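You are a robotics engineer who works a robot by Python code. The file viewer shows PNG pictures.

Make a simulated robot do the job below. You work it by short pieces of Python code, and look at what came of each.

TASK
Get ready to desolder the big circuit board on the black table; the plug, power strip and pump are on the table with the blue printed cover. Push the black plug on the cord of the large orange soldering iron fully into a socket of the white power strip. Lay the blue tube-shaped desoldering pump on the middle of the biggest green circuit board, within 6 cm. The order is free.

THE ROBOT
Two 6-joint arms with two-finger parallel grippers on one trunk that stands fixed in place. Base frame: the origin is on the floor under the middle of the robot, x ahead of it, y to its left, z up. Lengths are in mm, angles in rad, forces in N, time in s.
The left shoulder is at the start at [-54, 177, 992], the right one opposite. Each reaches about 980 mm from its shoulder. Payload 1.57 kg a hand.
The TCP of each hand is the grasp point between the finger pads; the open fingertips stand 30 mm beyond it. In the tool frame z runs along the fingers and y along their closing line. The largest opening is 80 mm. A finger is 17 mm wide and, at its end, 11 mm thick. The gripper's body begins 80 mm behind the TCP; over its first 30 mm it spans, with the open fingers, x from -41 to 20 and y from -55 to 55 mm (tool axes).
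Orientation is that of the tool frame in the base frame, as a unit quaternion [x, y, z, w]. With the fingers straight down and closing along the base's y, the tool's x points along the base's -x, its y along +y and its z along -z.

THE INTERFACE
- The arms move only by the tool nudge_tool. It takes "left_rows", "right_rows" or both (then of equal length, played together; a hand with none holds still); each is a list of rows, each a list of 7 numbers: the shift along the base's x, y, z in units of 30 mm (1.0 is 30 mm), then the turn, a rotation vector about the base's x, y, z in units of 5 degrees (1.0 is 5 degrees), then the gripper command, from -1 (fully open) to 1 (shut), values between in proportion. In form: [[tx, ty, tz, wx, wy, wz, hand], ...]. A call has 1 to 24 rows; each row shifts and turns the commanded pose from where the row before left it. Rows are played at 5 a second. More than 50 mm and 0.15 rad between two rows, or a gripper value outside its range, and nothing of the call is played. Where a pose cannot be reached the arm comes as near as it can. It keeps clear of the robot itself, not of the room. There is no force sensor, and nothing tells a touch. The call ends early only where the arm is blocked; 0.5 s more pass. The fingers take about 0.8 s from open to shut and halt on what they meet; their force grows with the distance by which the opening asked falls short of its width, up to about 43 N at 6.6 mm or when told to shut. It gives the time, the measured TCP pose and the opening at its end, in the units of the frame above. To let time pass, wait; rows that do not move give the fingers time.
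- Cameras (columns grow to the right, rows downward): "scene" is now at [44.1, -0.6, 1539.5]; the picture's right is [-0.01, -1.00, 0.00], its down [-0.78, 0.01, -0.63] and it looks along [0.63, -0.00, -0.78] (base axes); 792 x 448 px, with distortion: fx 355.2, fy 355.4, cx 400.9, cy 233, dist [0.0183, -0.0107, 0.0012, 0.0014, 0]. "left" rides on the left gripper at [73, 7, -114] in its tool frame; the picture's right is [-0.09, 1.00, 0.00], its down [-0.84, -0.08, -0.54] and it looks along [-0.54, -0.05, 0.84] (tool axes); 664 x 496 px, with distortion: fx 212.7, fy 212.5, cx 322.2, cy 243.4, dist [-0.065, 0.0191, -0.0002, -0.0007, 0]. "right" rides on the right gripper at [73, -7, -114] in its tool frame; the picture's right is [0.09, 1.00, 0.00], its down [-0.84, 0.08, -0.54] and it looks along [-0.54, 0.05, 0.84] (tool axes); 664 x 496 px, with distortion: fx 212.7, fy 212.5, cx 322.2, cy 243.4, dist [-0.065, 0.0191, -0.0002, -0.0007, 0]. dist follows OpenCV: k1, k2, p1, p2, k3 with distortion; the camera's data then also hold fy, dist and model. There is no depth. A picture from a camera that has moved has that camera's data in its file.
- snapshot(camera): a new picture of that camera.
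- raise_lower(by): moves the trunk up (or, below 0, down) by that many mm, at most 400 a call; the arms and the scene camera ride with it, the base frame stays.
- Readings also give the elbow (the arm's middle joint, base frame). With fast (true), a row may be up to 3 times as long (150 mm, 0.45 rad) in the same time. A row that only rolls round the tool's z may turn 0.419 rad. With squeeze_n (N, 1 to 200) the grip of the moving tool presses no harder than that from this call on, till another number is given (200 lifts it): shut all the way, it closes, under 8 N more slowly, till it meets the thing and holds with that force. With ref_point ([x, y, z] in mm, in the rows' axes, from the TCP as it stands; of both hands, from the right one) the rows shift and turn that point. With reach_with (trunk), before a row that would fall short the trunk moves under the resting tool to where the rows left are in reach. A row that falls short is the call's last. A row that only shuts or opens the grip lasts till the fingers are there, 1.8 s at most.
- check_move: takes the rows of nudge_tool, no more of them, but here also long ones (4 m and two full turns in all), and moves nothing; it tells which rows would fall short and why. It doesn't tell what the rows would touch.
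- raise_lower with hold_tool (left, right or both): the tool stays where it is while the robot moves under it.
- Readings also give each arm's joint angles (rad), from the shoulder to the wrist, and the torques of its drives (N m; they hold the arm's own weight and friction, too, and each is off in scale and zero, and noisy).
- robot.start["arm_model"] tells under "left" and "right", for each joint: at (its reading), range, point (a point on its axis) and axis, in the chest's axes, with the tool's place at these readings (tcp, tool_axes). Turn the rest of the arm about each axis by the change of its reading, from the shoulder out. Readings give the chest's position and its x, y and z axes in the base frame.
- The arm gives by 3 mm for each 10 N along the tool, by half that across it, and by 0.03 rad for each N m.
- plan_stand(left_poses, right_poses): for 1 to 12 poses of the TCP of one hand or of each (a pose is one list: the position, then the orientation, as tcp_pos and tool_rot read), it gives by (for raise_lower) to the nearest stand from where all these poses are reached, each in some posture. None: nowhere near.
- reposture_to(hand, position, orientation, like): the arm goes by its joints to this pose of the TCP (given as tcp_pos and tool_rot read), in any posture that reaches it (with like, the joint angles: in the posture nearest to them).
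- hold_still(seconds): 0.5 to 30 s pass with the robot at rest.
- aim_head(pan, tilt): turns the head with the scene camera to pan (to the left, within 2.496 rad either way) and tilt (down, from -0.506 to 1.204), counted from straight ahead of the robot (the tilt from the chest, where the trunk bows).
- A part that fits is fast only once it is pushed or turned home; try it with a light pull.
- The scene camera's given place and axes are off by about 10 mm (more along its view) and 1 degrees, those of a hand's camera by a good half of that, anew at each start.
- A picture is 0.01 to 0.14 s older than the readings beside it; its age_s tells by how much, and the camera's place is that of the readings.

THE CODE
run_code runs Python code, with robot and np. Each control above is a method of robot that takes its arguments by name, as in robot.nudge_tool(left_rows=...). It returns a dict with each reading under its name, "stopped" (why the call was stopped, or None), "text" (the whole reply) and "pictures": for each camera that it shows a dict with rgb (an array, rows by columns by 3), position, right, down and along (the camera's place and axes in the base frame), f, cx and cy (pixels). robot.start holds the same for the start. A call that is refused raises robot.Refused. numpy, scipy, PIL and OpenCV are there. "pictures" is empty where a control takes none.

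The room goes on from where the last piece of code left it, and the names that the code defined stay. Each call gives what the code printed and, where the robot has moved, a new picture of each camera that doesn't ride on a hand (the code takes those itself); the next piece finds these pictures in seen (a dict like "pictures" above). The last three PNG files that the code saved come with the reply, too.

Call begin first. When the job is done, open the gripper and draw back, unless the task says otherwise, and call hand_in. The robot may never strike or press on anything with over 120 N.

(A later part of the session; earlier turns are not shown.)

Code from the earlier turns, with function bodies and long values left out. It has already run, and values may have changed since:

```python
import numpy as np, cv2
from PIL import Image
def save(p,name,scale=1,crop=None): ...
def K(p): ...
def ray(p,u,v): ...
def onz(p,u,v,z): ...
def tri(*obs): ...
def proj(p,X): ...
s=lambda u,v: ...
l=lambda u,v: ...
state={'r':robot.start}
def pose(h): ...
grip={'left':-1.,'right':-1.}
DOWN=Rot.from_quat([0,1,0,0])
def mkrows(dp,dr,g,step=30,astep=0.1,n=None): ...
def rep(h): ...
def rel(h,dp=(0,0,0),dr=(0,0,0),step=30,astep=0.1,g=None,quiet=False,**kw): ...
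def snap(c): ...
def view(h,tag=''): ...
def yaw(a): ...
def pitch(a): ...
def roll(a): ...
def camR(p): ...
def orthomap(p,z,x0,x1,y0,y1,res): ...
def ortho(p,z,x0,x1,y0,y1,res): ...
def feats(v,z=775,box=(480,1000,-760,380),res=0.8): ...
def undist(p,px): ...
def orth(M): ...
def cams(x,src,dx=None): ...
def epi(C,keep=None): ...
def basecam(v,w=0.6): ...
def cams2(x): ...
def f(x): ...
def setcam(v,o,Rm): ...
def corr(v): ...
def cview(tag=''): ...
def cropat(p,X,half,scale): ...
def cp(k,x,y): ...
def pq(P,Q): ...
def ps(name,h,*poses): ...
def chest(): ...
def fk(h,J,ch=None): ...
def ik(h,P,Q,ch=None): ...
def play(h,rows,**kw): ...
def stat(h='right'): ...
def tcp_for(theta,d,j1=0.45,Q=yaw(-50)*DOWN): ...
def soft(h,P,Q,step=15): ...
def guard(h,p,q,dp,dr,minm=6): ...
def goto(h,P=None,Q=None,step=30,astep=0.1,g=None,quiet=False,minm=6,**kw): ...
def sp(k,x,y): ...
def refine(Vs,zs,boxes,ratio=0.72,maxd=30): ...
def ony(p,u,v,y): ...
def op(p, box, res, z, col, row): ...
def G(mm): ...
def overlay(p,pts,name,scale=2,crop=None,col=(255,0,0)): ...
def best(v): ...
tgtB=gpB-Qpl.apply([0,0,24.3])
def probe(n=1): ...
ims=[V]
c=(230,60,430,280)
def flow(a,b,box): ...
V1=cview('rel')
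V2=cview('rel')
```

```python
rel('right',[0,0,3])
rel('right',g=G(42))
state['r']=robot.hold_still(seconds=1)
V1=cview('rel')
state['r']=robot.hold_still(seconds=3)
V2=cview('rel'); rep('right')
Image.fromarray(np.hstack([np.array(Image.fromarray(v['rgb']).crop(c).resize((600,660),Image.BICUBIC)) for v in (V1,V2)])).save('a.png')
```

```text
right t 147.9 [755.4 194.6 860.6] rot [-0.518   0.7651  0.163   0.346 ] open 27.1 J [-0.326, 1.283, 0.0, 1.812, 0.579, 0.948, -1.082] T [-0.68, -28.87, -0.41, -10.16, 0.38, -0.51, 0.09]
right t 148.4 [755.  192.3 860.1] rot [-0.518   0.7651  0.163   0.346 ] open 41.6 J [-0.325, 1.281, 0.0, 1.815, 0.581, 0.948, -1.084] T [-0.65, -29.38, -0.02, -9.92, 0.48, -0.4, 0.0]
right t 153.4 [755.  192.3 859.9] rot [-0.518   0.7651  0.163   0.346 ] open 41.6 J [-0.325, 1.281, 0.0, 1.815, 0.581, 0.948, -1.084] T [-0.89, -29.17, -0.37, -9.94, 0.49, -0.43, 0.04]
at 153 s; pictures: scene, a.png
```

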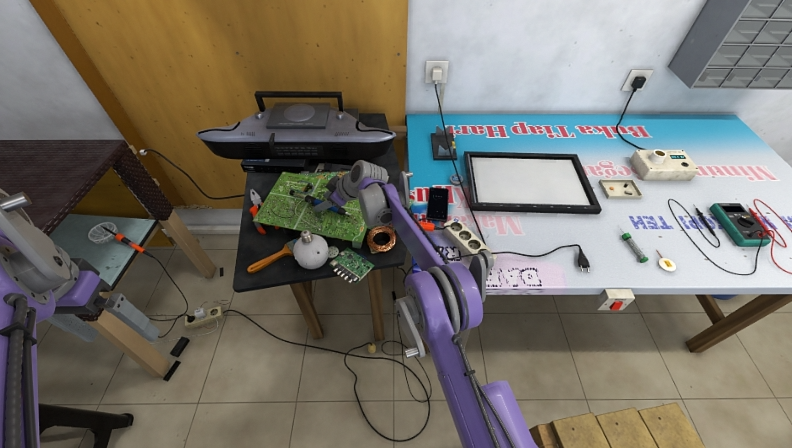

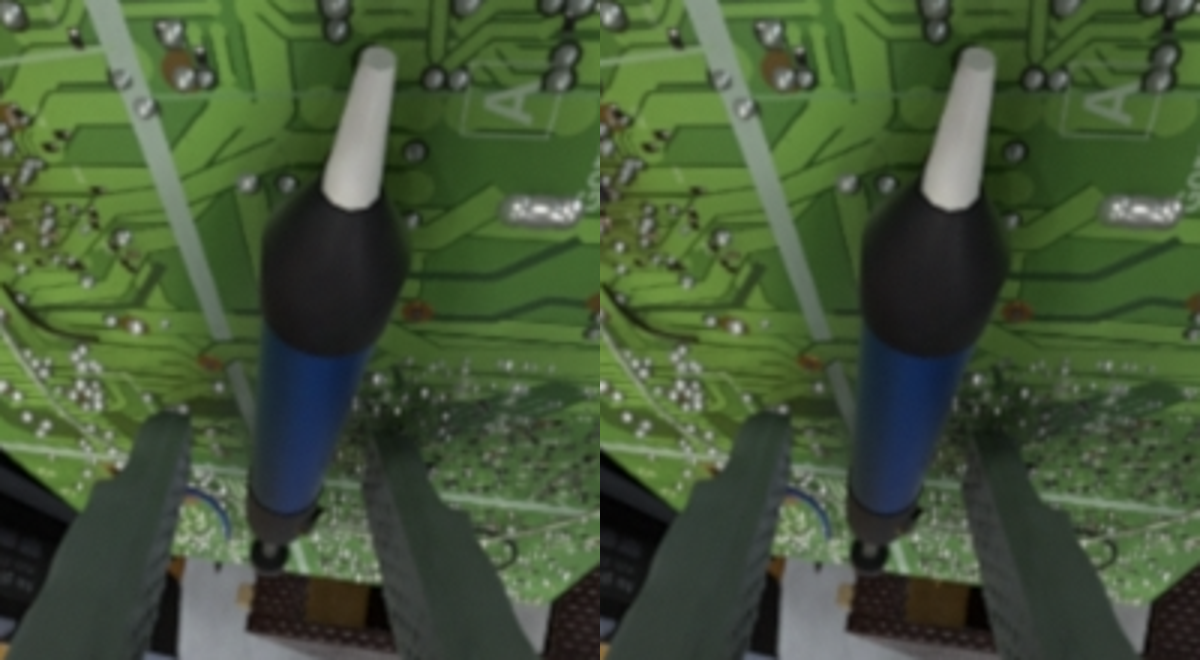

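```python
rel('right',[-10,-10,60],step=12)
goto('right',[690,130,960],yaw(70)*roll(-15)*pitch(-15)*DOWN,g=-1,step=20); W1=cview('board')
goto('right',[660,110,970],yaw(20)*pitch(-15)*DOWN); W2=cview('board')
Image.fromarray(np.hstack([ortho(v,838,600,940,30,430,0.5) for v in (W1,W2)])).save('a.png')
goto('right',[620,-150,980],pitch(-10)*DOWN)
goto('right',[560,-480,900],pitch(-10)*DOWN)
```

```text
right t 155.0 [744.  182.9 919.9] rot [-0.518   0.7651  0.163   0.346 ] open 41.6 J [-0.319, 1.124, 0.0, 1.787, 0.583, 0.951, -1.089] T [-0.8, -28.01, -0.03, -10.31, 0.53, -0.43, 0.01]
right t 156.7 [690.9 130.9 959.3] rot [-0.5777  0.7956 -0.03    0.1799] open 80.0 J [-0.407, 0.922, 0.0, 1.7, -0.007, 1.138, -0.853] T [-0.96, -26.16, -0.28, -10.51, -0.03, -0.31, 0.04]
right t 159.6 [660.  108.3 969.8] rot [-0.172   0.9762  0.022   0.13  ] open 80.0 J [-0.408, 0.845, 0.0, 1.712, -0.047, 1.239, 0.063] T [-0.93, -25.33, 0.3, -10.17, -0.05, -0.36, 0.05]
right t 162.3 [ 620.8 -151.4  980.6] rot [-0.001   0.9963  0.003   0.086 ] open 80.0 J [-0.04, 0.579, 0.0, 1.866, -0.003, 1.323, 0.037] T [0.19, -21.92, -0.26, -9.6, -0.01, -0.07, 0.03]
right t 165.2 [ 556.8 -477.9  902. ] rot [0.002  0.9962 0.     0.087 ] open 80.0 J [0.515, 0.733, 0.0, 2.04, 0.124, 1.354, -0.525] T [0.33, -23.68, 0.18, -8.85, 0.05, -0.22, 0.07]
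at 165 s; pictures: scene, a.png
```

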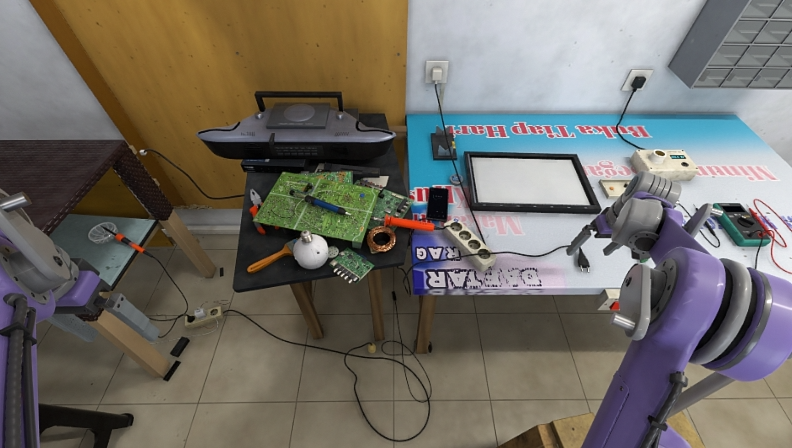

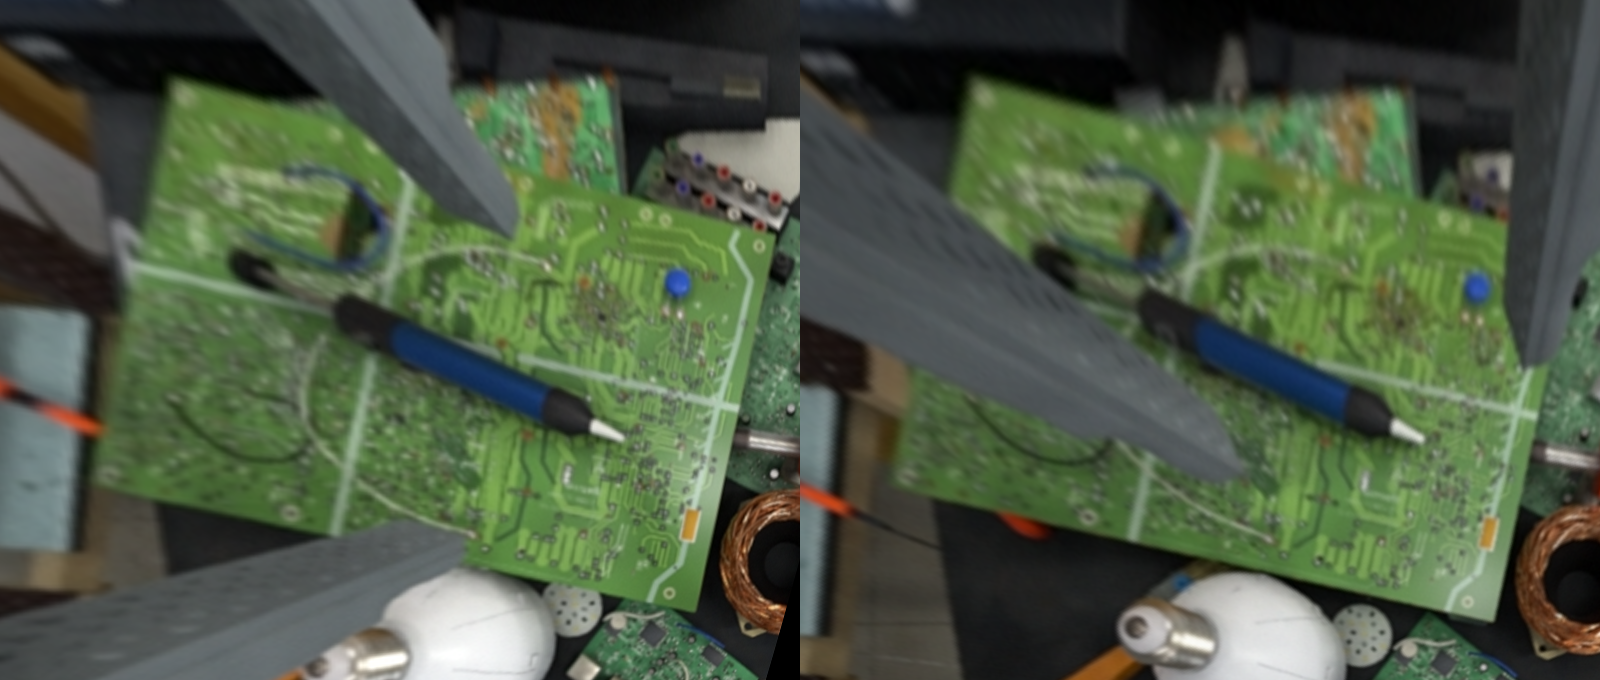

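```python
Q1=yaw(-5.2)*DOWN
PG=np.array([601.5,-526.5,766.3])
tgt=np.array([PG[0],PG[1],787.7])
goto('right',tgt+[0,0,30],Q1,g=G(48),step=15)
V=cview('pre'); Pb,Qb=best(V); print(tgt-Pb)
overlay(V,[[575,-533.6,762.1],[575.9,-514.9,767.4],[591.3,-541.2,763.7],[593.8,-510.3,767.8],PG],'a.png',5,(230,110,410,290))
```

```text
right t 167.3 [ 604.9 -527.3  814.4] rot [ 0.042   0.9991 -0.001  -0.001 ] open 47.9 J [0.511, 1.166, 0.0, 1.887, 0.033, 1.508, -0.426] T [1.28, -28.37, 0.12, -9.16, 0.09, -0.09, 0.01]
[ -3.4584466    0.79382675 -27.452521  ]
at 168 s; pictures: scene, a.png
```

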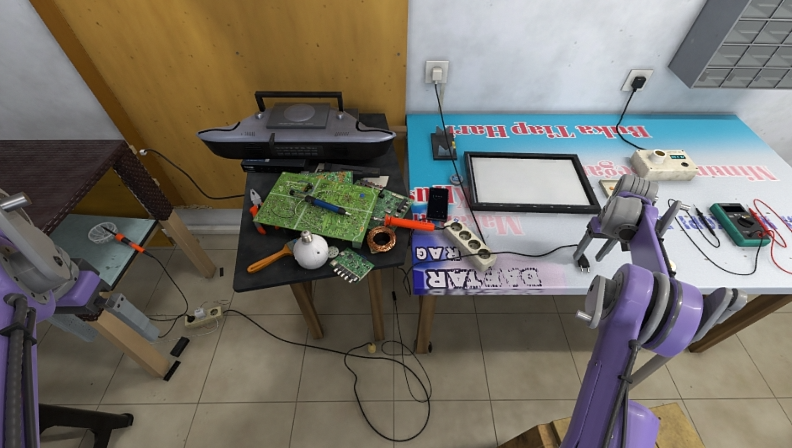

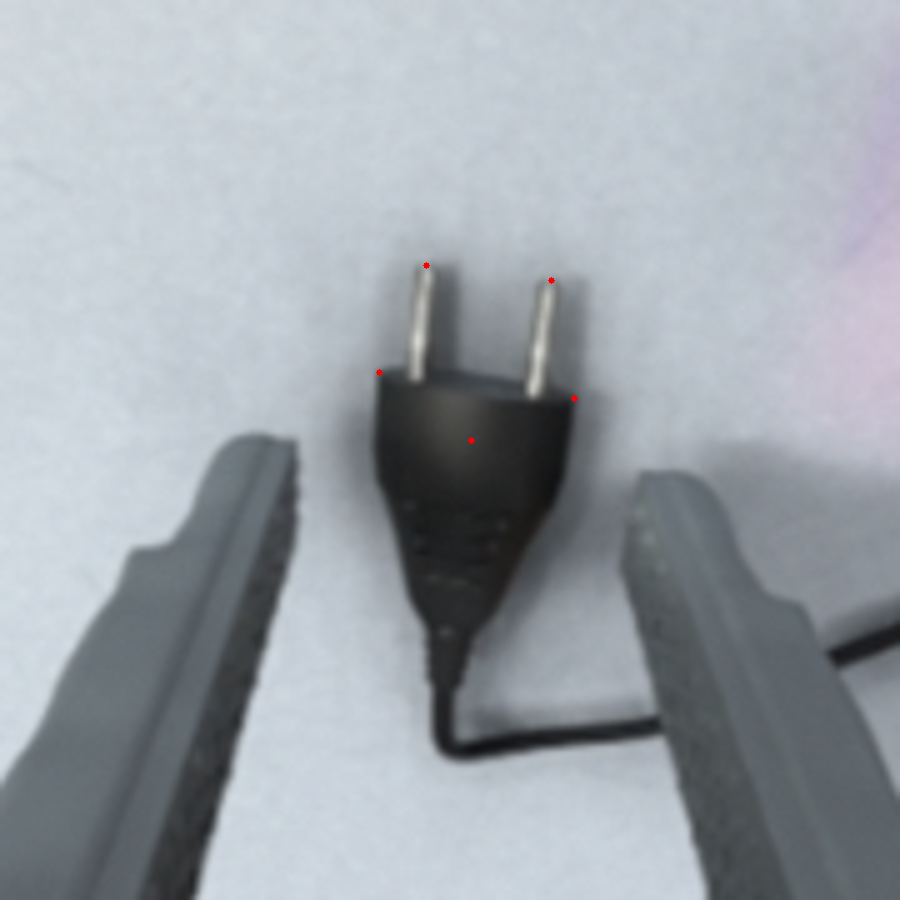

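```python
rel('right',[-3.3,0.8,-20],step=7)
V=cview('pre'); Pb,Qb=best(V); d=tgt-Pb; print(d)
rel('right',[d[0]*0.6,d[1]*0.6,max(d[2],-7.5)],step=3)
V0=cview('at'); print(best(V0)[0])
rel('right',g=1,squeeze_n=25)
V1=cview('closed'); print(best(V1)[0])
c=(250,130,400,290)
def strip(vs,c,sc): return Image.fromarray(np.hstack([np.array(Image.fromarray(v['rgb']).crop(c).resize(((c[2]-c[0])*sc,(c[3]-c[1])*sc),Image.BICUBIC)) for v in vs]))
strip((V0,V1),c,5).save('a.png')
```

```text
right t 168.7 [ 600.2 -526.3  795.3] rot [ 0.042   0.9991 -0.001   0.    ] open 47.9 J [0.511, 1.182, 0.0, 1.937, 0.035, 1.506, -0.426] T [1.14, -27.78, -0.08, -9.45, 0.03, 0.06, 0.09]
[ 1.21199805 -0.80359071 -8.61393483]
right t 170.2 [ 600.9 -527.4  789.1] rot [ 0.042   0.9991 -0.001  -0.001 ] open 47.9 J [0.511, 1.201, 0.0, 1.943, 0.035, 1.508, -0.426] T [0.85, -27.79, -0.01, -9.19, -0.03, -0.05, 0.04]
[ 601.443537   -526.43411492  788.47491936]
right t 171.9 [ 601.  -527.3  789.1] rot [ 0.042   0.9991 -0.001  -0.001 ] open 31.0 J [0.511, 1.201, 0.0, 1.943, 0.033, 1.506, -0.426] T [1.23, -27.88, -0.12, -9.16, 0.0, 0.01, 0.05]
[ 601.40542376 -526.47631195  788.47612687]
at 172 s; pictures: scene, a.png
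```

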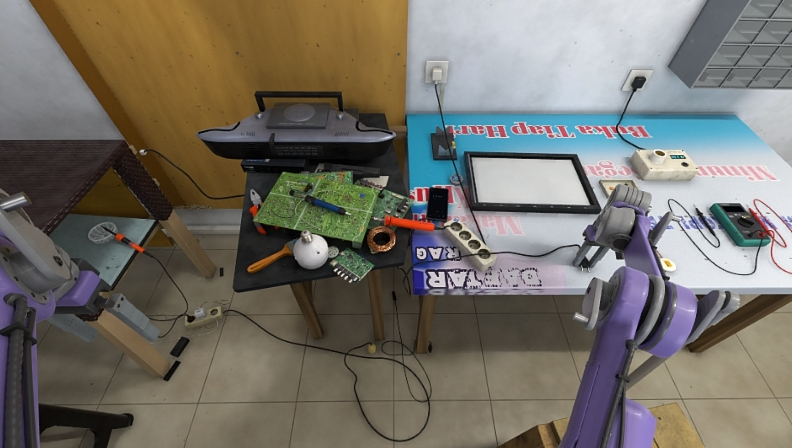

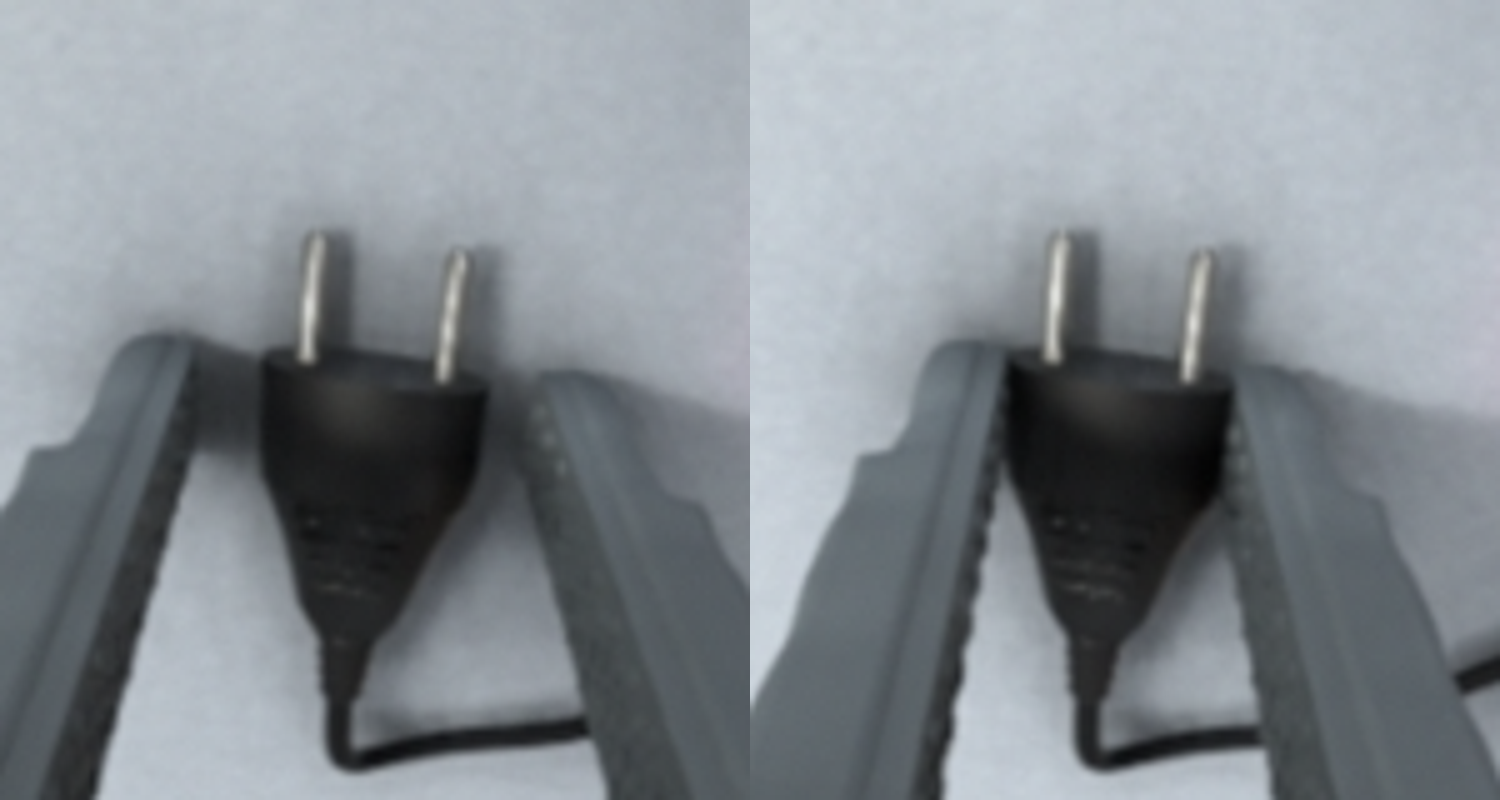

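```python
rel('right',[0,0,30],step=6)
V2=cview('lift')
strip((V1,V2),c,5).save('a.png'); save(V2,'b.png',2)
```

```text
right t 173.7 [ 599.7 -527.3  819.9] rot [ 0.042   0.9991 -0.001  -0.001 ] open 31.0 J [0.513, 1.145, 0.0, 1.899, 0.033, 1.508, -0.428] T [1.52, -27.66, 0.0, -9.06, 0.01, -0.02, 0.0]
at 174 s; pictures: scene, a.png, b.png
```

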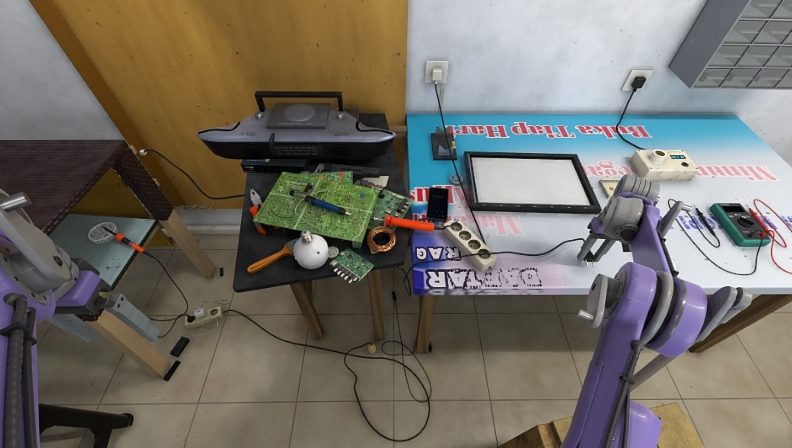

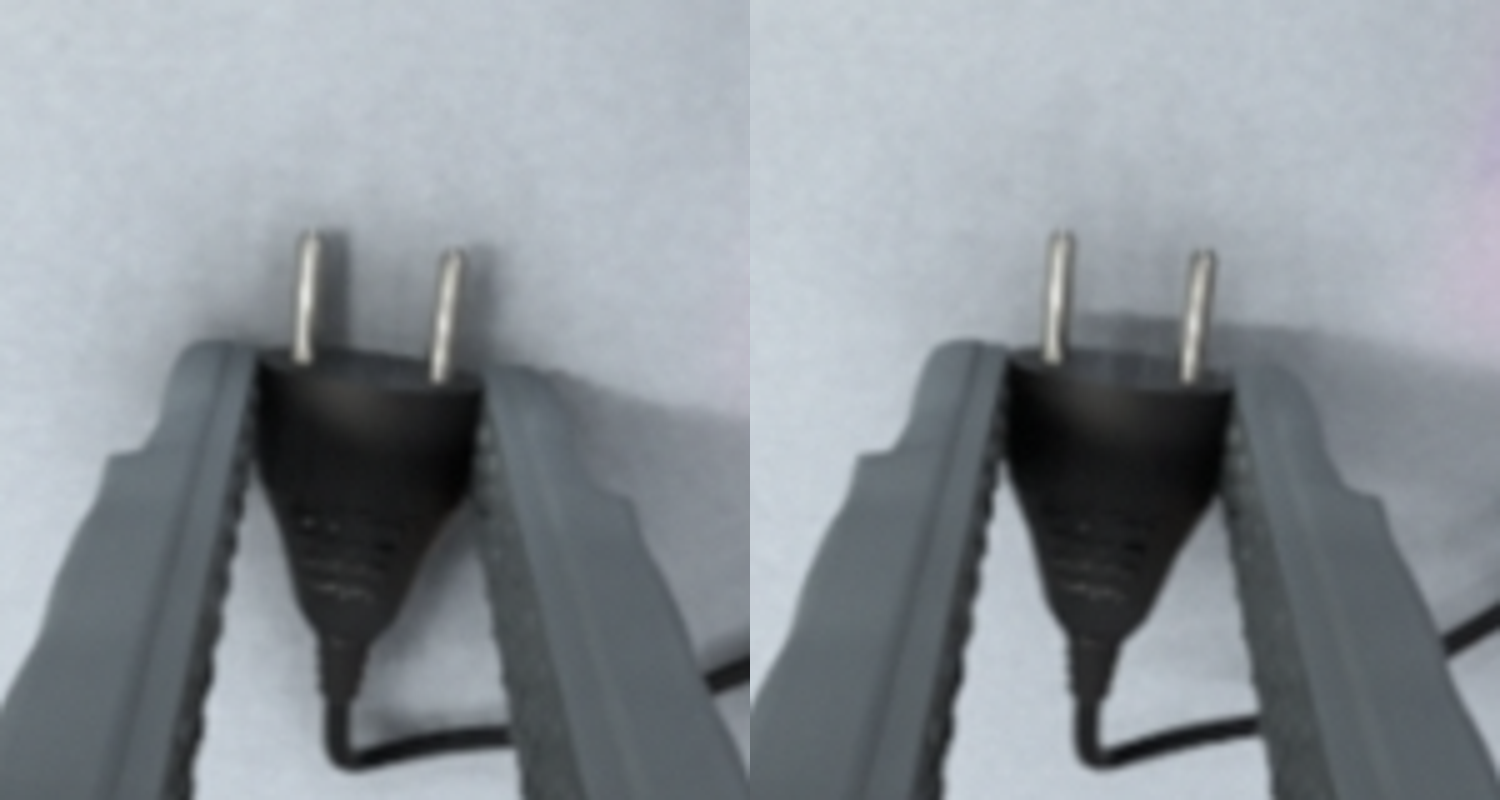

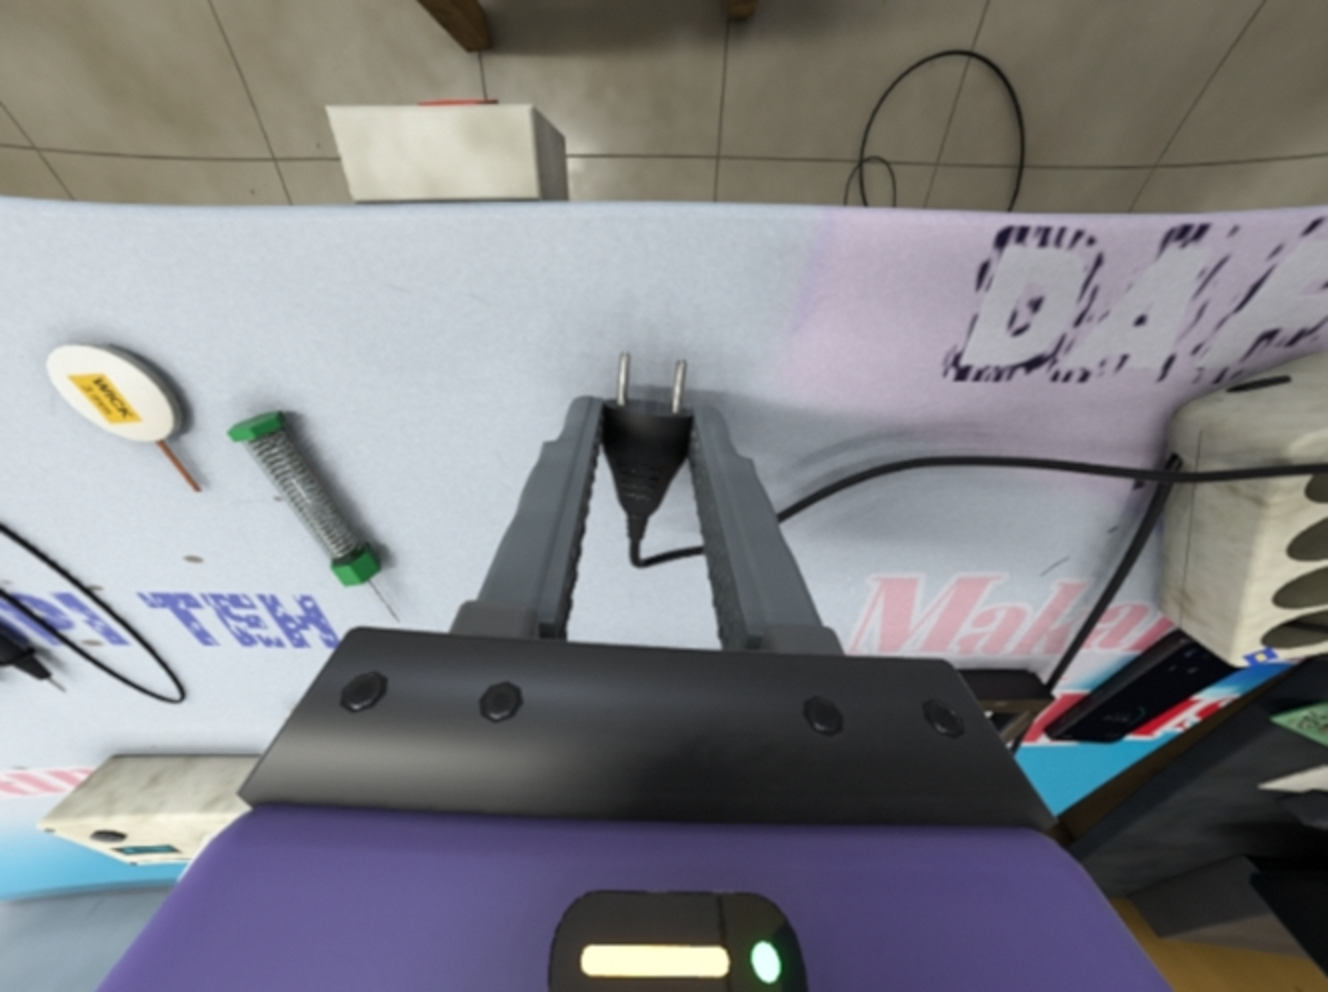

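```python
Q2=yaw(-100.2)*DOWN
goto('right',[585,-470,815],yaw(-55)*DOWN,step=10,astep=0.07)
goto('right',[572,-425,805],Q2,step=10,astep=0.07)
V=cview('pre'); Pb,Qb=best(V); print(Pb)
save(V,'b.png',2)
```

```text
right t 177.3 [ 585.6 -469.7  814.5] rot [ 0.4631  0.8863 -0.001   0.001 ] open 31.0 J [0.45, 1.019, 0.0, 2.051, 0.031, 1.504, 0.511] T [1.05, -26.03, -0.07, -9.06, 0.12, 0.08, -0.01]
right t 180.3 [ 574.3 -425.4  804.7] rot [0.7659 0.6429 0.     0.    ] open 31.0 J [0.398, 0.956, 0.0, 2.152, 0.031, 1.503, 1.346] T [0.38, -24.74, -0.37, -8.72, 0.16, 0.13, 0.06]
[ 574.93079154 -426.14862276  805.14875035]
at 181 s; pictures: scene, b.png
```

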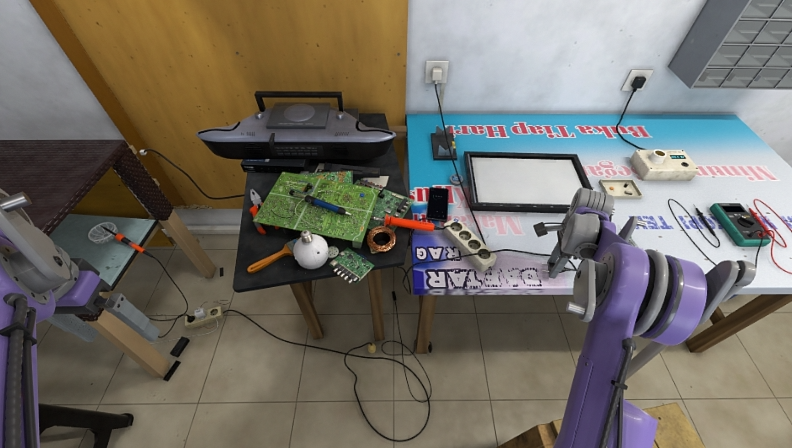

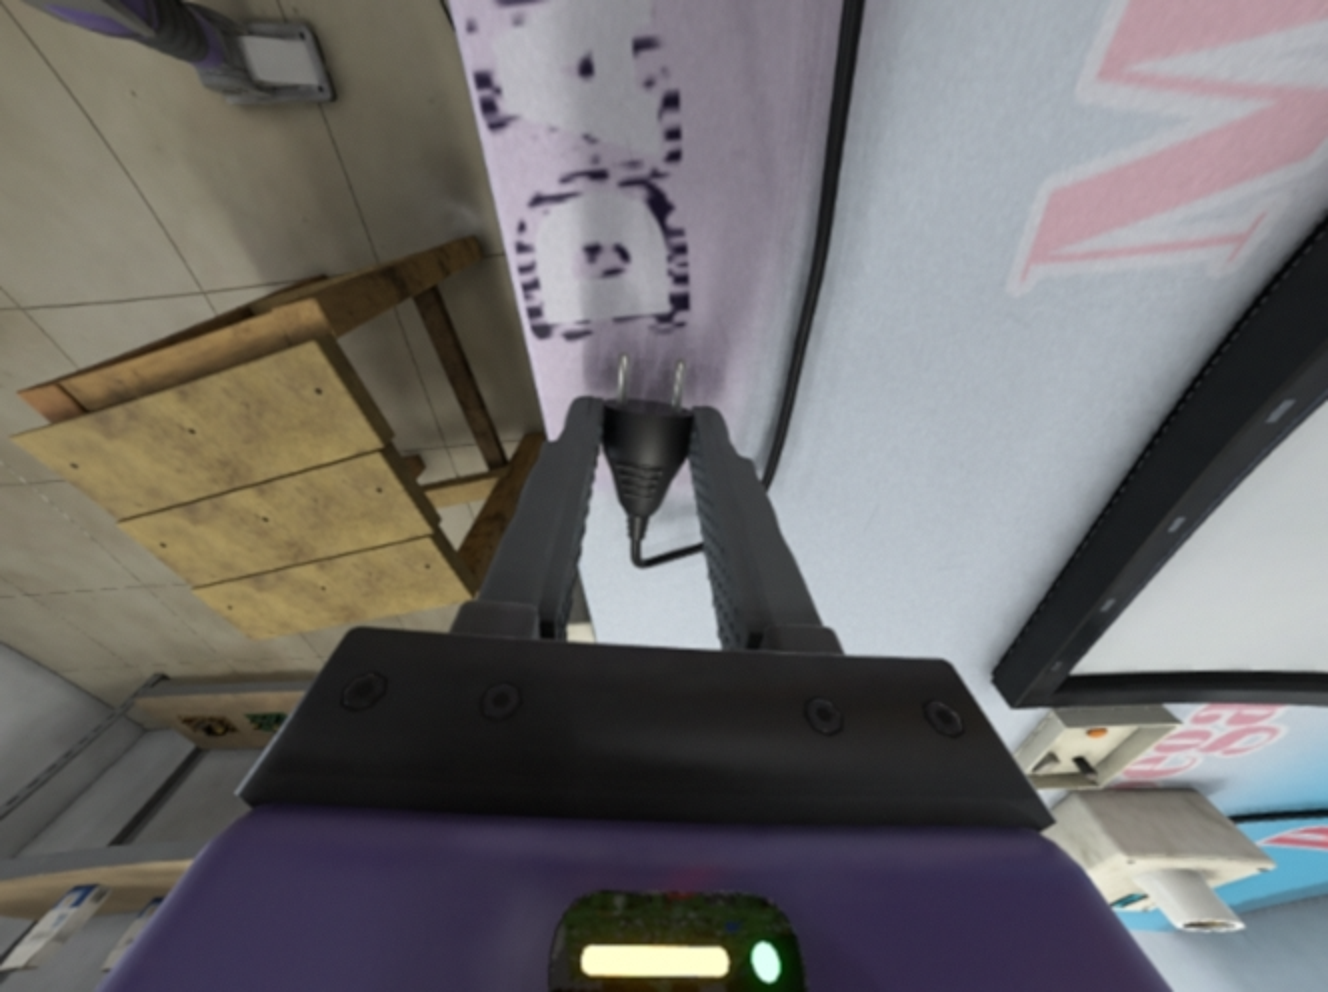

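```python
rel('right',[0,0,-13],step=5)
V=cview('pre'); Pb,Qb=best(V); print(Pb)
rel('right',[0,0,788.2-Pb[2]],step=2)
V0=cview('at'); print(best(V0)[0])
rel('right',g=G(46))
V1=cview('rel')
rel('right',[0,0,35],step=8)
QV1=cview('plug2')
strip((V0,V1,QV1),(250,130,400,290),4).save('a.png')
```

```text
right t 182.1 [ 573.1 -425.3  793. ] rot [ 0.7686  0.6397  0.002  -0.001 ] open 31.0 J [0.398, 0.981, 0.0, 2.176, 0.031, 1.504, 1.354] T [0.8, -25.15, -0.17, -8.05, 0.06, -0.06, 0.01]
[ 574.05836789 -425.97769629  793.03214545]
right t 183.5 [ 572.8 -424.   789.3] rot [ 0.7686  0.6397  0.002  -0.001 ] open 31.0 J [0.396, 0.988, 0.0, 2.185, 0.031, 1.504, 1.356] T [0.89, -24.29, -0.21, -7.54, 0.2, 0.04, 0.03]
[ 573.71604255 -424.88686774  788.83311025]
right t 184.9 [ 573.7 -425.5  787.5] rot [ 0.7691  0.6391  0.002  -0.001 ] open 45.7 J [0.398, 0.99, 0.0, 2.185, 0.031, 1.504, 1.354] T [0.57, -25.41, -0.17, -7.77, 0.0, -0.05, 0.09]
right t 187.1 [ 573.1 -425.7  822.4] rot [ 0.7686  0.6397  0.002  -0.001 ] open 45.7 J [0.398, 0.923, 0.0, 2.124, 0.031, 1.504, 1.353] T [1.05, -25.25, -0.01, -8.6, 0.04, -0.03, 0.02]
at 188 s; pictures: scene, a.png
```

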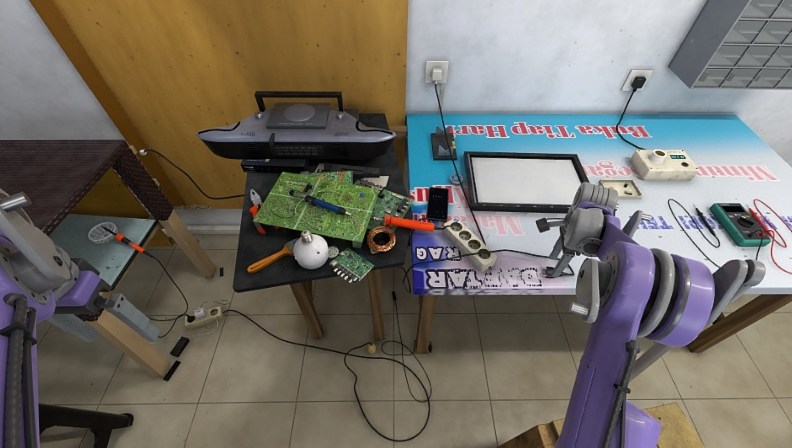

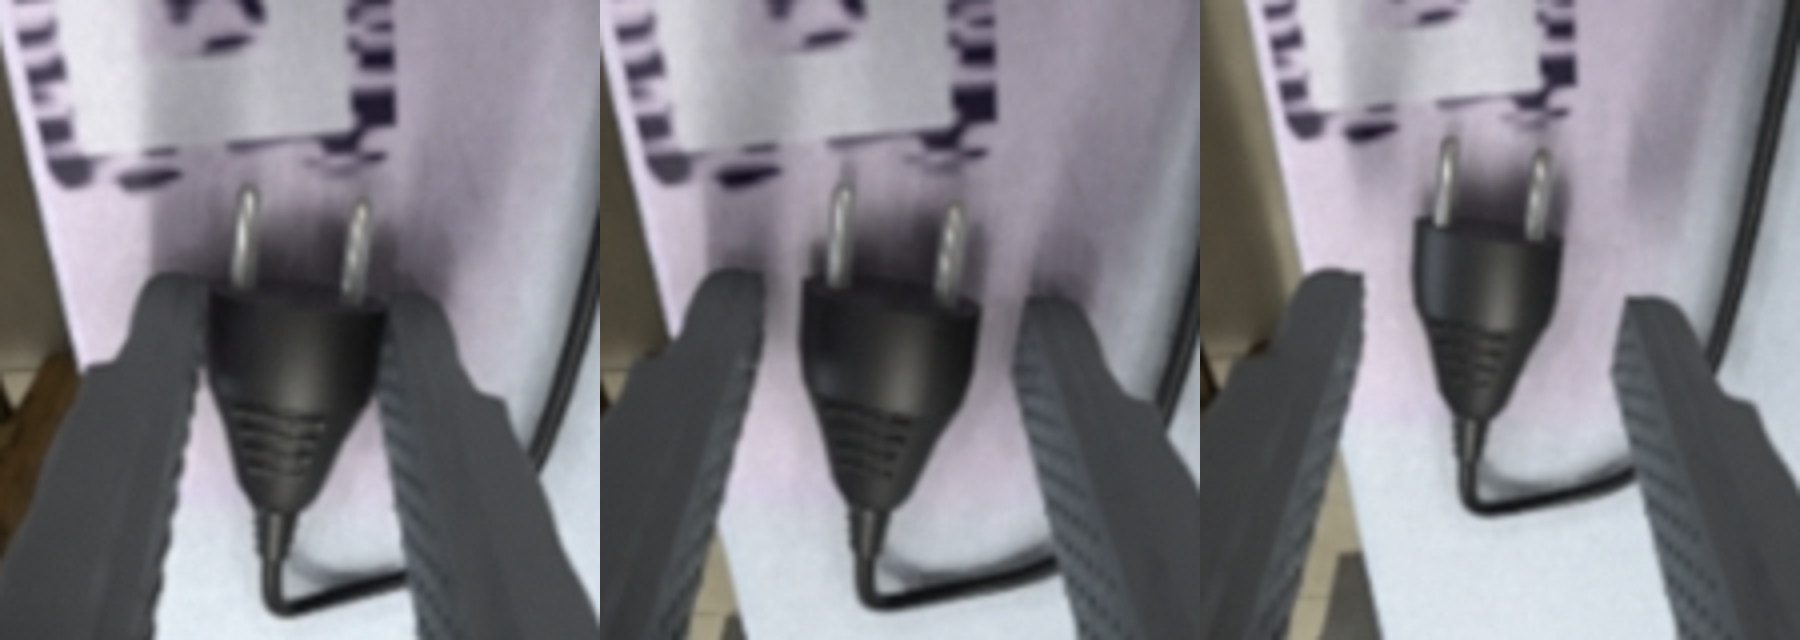

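```python
goto('right',[575,-425,835],yaw(-10)*pitch(-20)*DOWN,g=-1,astep=0.12); QV2=cview('plug2')
goto('right',[580,-400,835],yaw(-100)*pitch(-25)*DOWN,astep=0.12); QV3=cview('plug2')
goto('right',[570,-440,830],yaw(-100)*pitch(45)*DOWN,astep=0.12); QV4=cview('plug2')
QV,_=refine([QV1,QV2,QV3,QV4],[756],[(520,800,-600,-150)])
PL=[573,-430,767]
cs=[cropat(p,PL,70,5) for p in QV]; print([c[1] for c in cs])
Image.fromarray(np.vstack([np.hstack([cs[0][0],cs[1][0]]),np.hstack([cs[2][0],cs[3][0]])])).save('a.png')
```

```text
right t 190.8 [ 574.3 -425.1  834.1] rot [ 0.087   0.9809 -0.017   0.173 ] open 79.5 J [0.424, 0.763, 0.0, 2.314, 0.119, 1.164, -0.271] T [0.48, -22.41, -0.22, -8.05, 0.08, -0.29, 0.05]
right t 194.5 [ 581.5 -399.1  836.7] rot [ 0.7459  0.6289 -0.168   0.141 ] open 79.5 J [0.208, 0.901, 0.0, 2.168, -0.429, 1.492, 1.567] T [0.91, -24.45, -0.14, -8.22, -0.41, -0.16, -0.01]
right t 197.7 [ 568.5 -440.7  829.7] rot [ 0.709  0.591  0.296 -0.246] open 79.5 J [0.637, 1.201, 0.0, 2.04, 0.768, 1.845, 1.197] T [1.05, -26.62, -0.18, -8.28, 0.73, 0.24, 0.05]
adj [[-0.3, 0.6, 0.0, 0.7, 0.4, -0.6], [0.2, -0.1, 0.5, 0.1, -0.9, -0.1], [-0.2, -0.0, 0.0, -0.0, -0.2, 0.7], [0.4, -0.4, -0.6, -1.1, 0.3, -0.5]] med 0.07 442
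[(252, 133), (249, 98), (250, 118), (251, 166)]
at 198 s; pictures: scene, a.png
```

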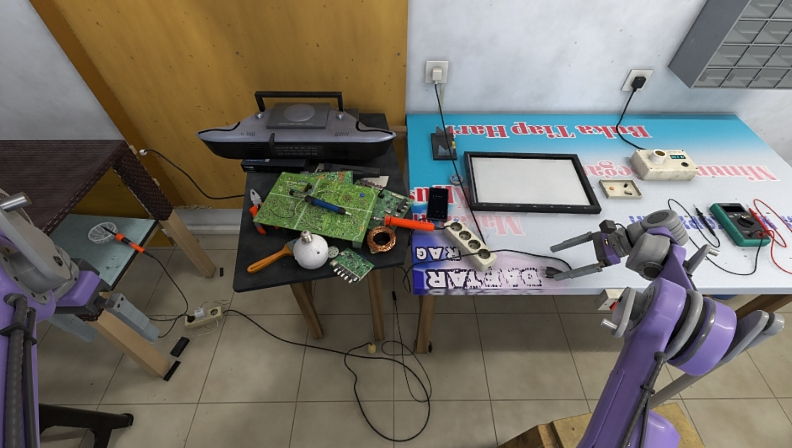

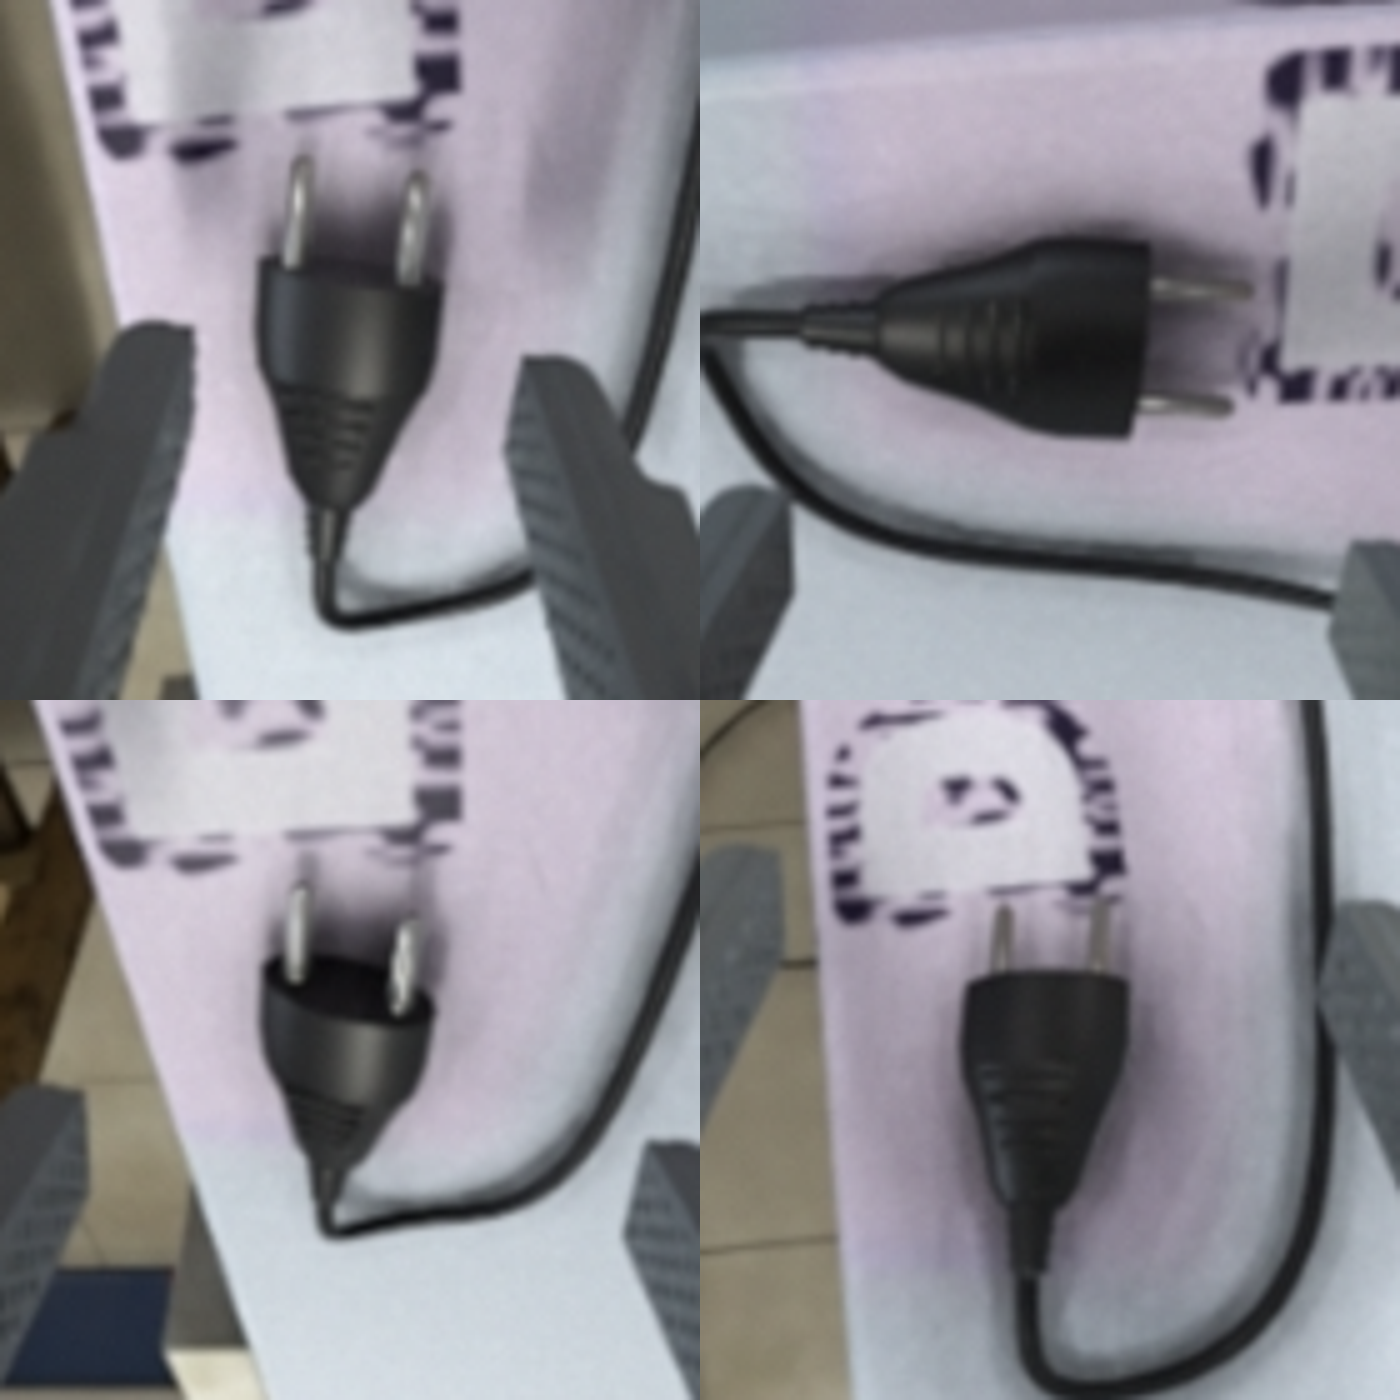

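```python
csQ=cs
def qp(k,x,y):
    x-=700*(k%2); y-=700*(k//2); return (QV[k],csQ[k][1][0]+(x+.5)/5-.5,csQ[k][1][1]+(y+.5)/5-.5)
M={}
M['tipA']=tri(qp(0,304,155),qp(1,1253,292),qp(2,302,884),qp(3,1005,902))
M['tipB']=tri(qp(0,418,172),qp(1,1235,406),qp(2,411,923),qp(3,1104,900))
M['baseA']=tri(qp(0,291,266),qp(1,1148,287),qp(2,295,976))
M['baseB']=tri(qp(0,407,281),qp(1,1135,404),qp(2,400,1008))
M['relief0']=tri(qp(0,330,506),qp(1,880,333),qp(2,327,1160),qp(3,1033,1208))
M['relief1']=tri(qp(0,323,567),qp(1,804,326),qp(2,326,1207),qp(3,1029,1275))
for k,v in M.items(): print(k,v)
tA,tB,bA,bB=[M[k][0] for k in ('tipA','tipB','baseA','baseB')]
o=(bA+bB)/2; s=M['relief1'][0]-(tA+tB)/2; s/=np.linalg.norm(s); w=(tB+bB-tA-bA); print(np.linalg.norm(w)/2); w-=s*(w@s); w/=np.linalg.norm(w)
print(o,s,w,'heading',np.degrees(np.arctan2(-s[1],-s[0])),'pitch',np.degrees(np.arcsin(s[2])),'roll',np.degrees(np.arcsin(w[2])))
Rp=np.stack([w,np.cross(s,w),s],1)  # plug frame: x width, y thickness, z toward the tail
for k,v in M.items(): print(k,((v[0]-o)@Rp).round(1))
prof=[(0,16,9.5),(8,16.3,9.7),(17,16,9.7),(29,11.3,8.5),(42,6,5.5),(42.1,4,4),(54,3,3)]
def model(o,Rp,prof=prof):
    L=[]
    th=np.linspace(0,2*np.pi,33)
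    for z,a,b in prof: L.append(np.c_[a*np.cos(th),b*np.sin(th),np.full(33,z)])
    for x in (-9.5,9.5): L.append(np.array([[x,0,0],[x,0,-18.]]))
    return [o+l@Rp.T for l in L]
def draw(p,lines,X,half,sc,col=(255,60,60)):
    im,(u0,v0)=cropat(p,X,half,sc); im=im.copy()
    for l in lines:
        q=((proj(p,l)-[u0,v0]+.5)*sc-.5)*16
        cv2.polylines(im,[q.round().astype(np.int32)],False,col,1,cv2.LINE_AA,4)
    return im
ims=[draw(p,model(o,Rp),PL,58,6) for p in QV]
Image.fromarray(np.vstack([np.hstack(ims[:2]),np.hstack(ims[2:])])).save('a.png')
```

```text
tipA (array([ 567.7, -397.7,  761.7]), [0.2, 0.2, 0.1, 0.2])
tipB (array([ 585.6, -400.9,  767.8]), [0.2, 0.8, 0.6, 0.8])
baseA (array([ 564.1, -414.6,  764.2]), [0.5, 0.2, 0.3])
baseB (array([ 582.6, -417.4,  769.5]), [0.1, 0.3, 0.2])
relief0 (array([ 566. , -457.7,  769.6]), [0.6, 0.6, 0.6, 0.4])
relief1 (array([ 563.8, -469.5,  771.6]), [0.7, 1.3, 0.5, 0.5])
19.306216615380617
[ 573.35 -416.    766.85] [-0.179233   -0.97915616  0.09554444] [ 0.9448056  -0.14424038  0.29417188] heading 79.62693575354595 pitch 5.48265649172432 roll 17.107886518246264
tipA [ -9.5  -0.7 -17.4]
tipB [  9.7  -0.3 -16.9]
baseA [-9.7  0.2  0. ]
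baseB [ 9.7 -0.2 -0. ]
relief0 [-0.1 -1.3 42.4]
relief1 [ 0.1 -0.5 54.6]
at 198 s; pictures: a.png
```

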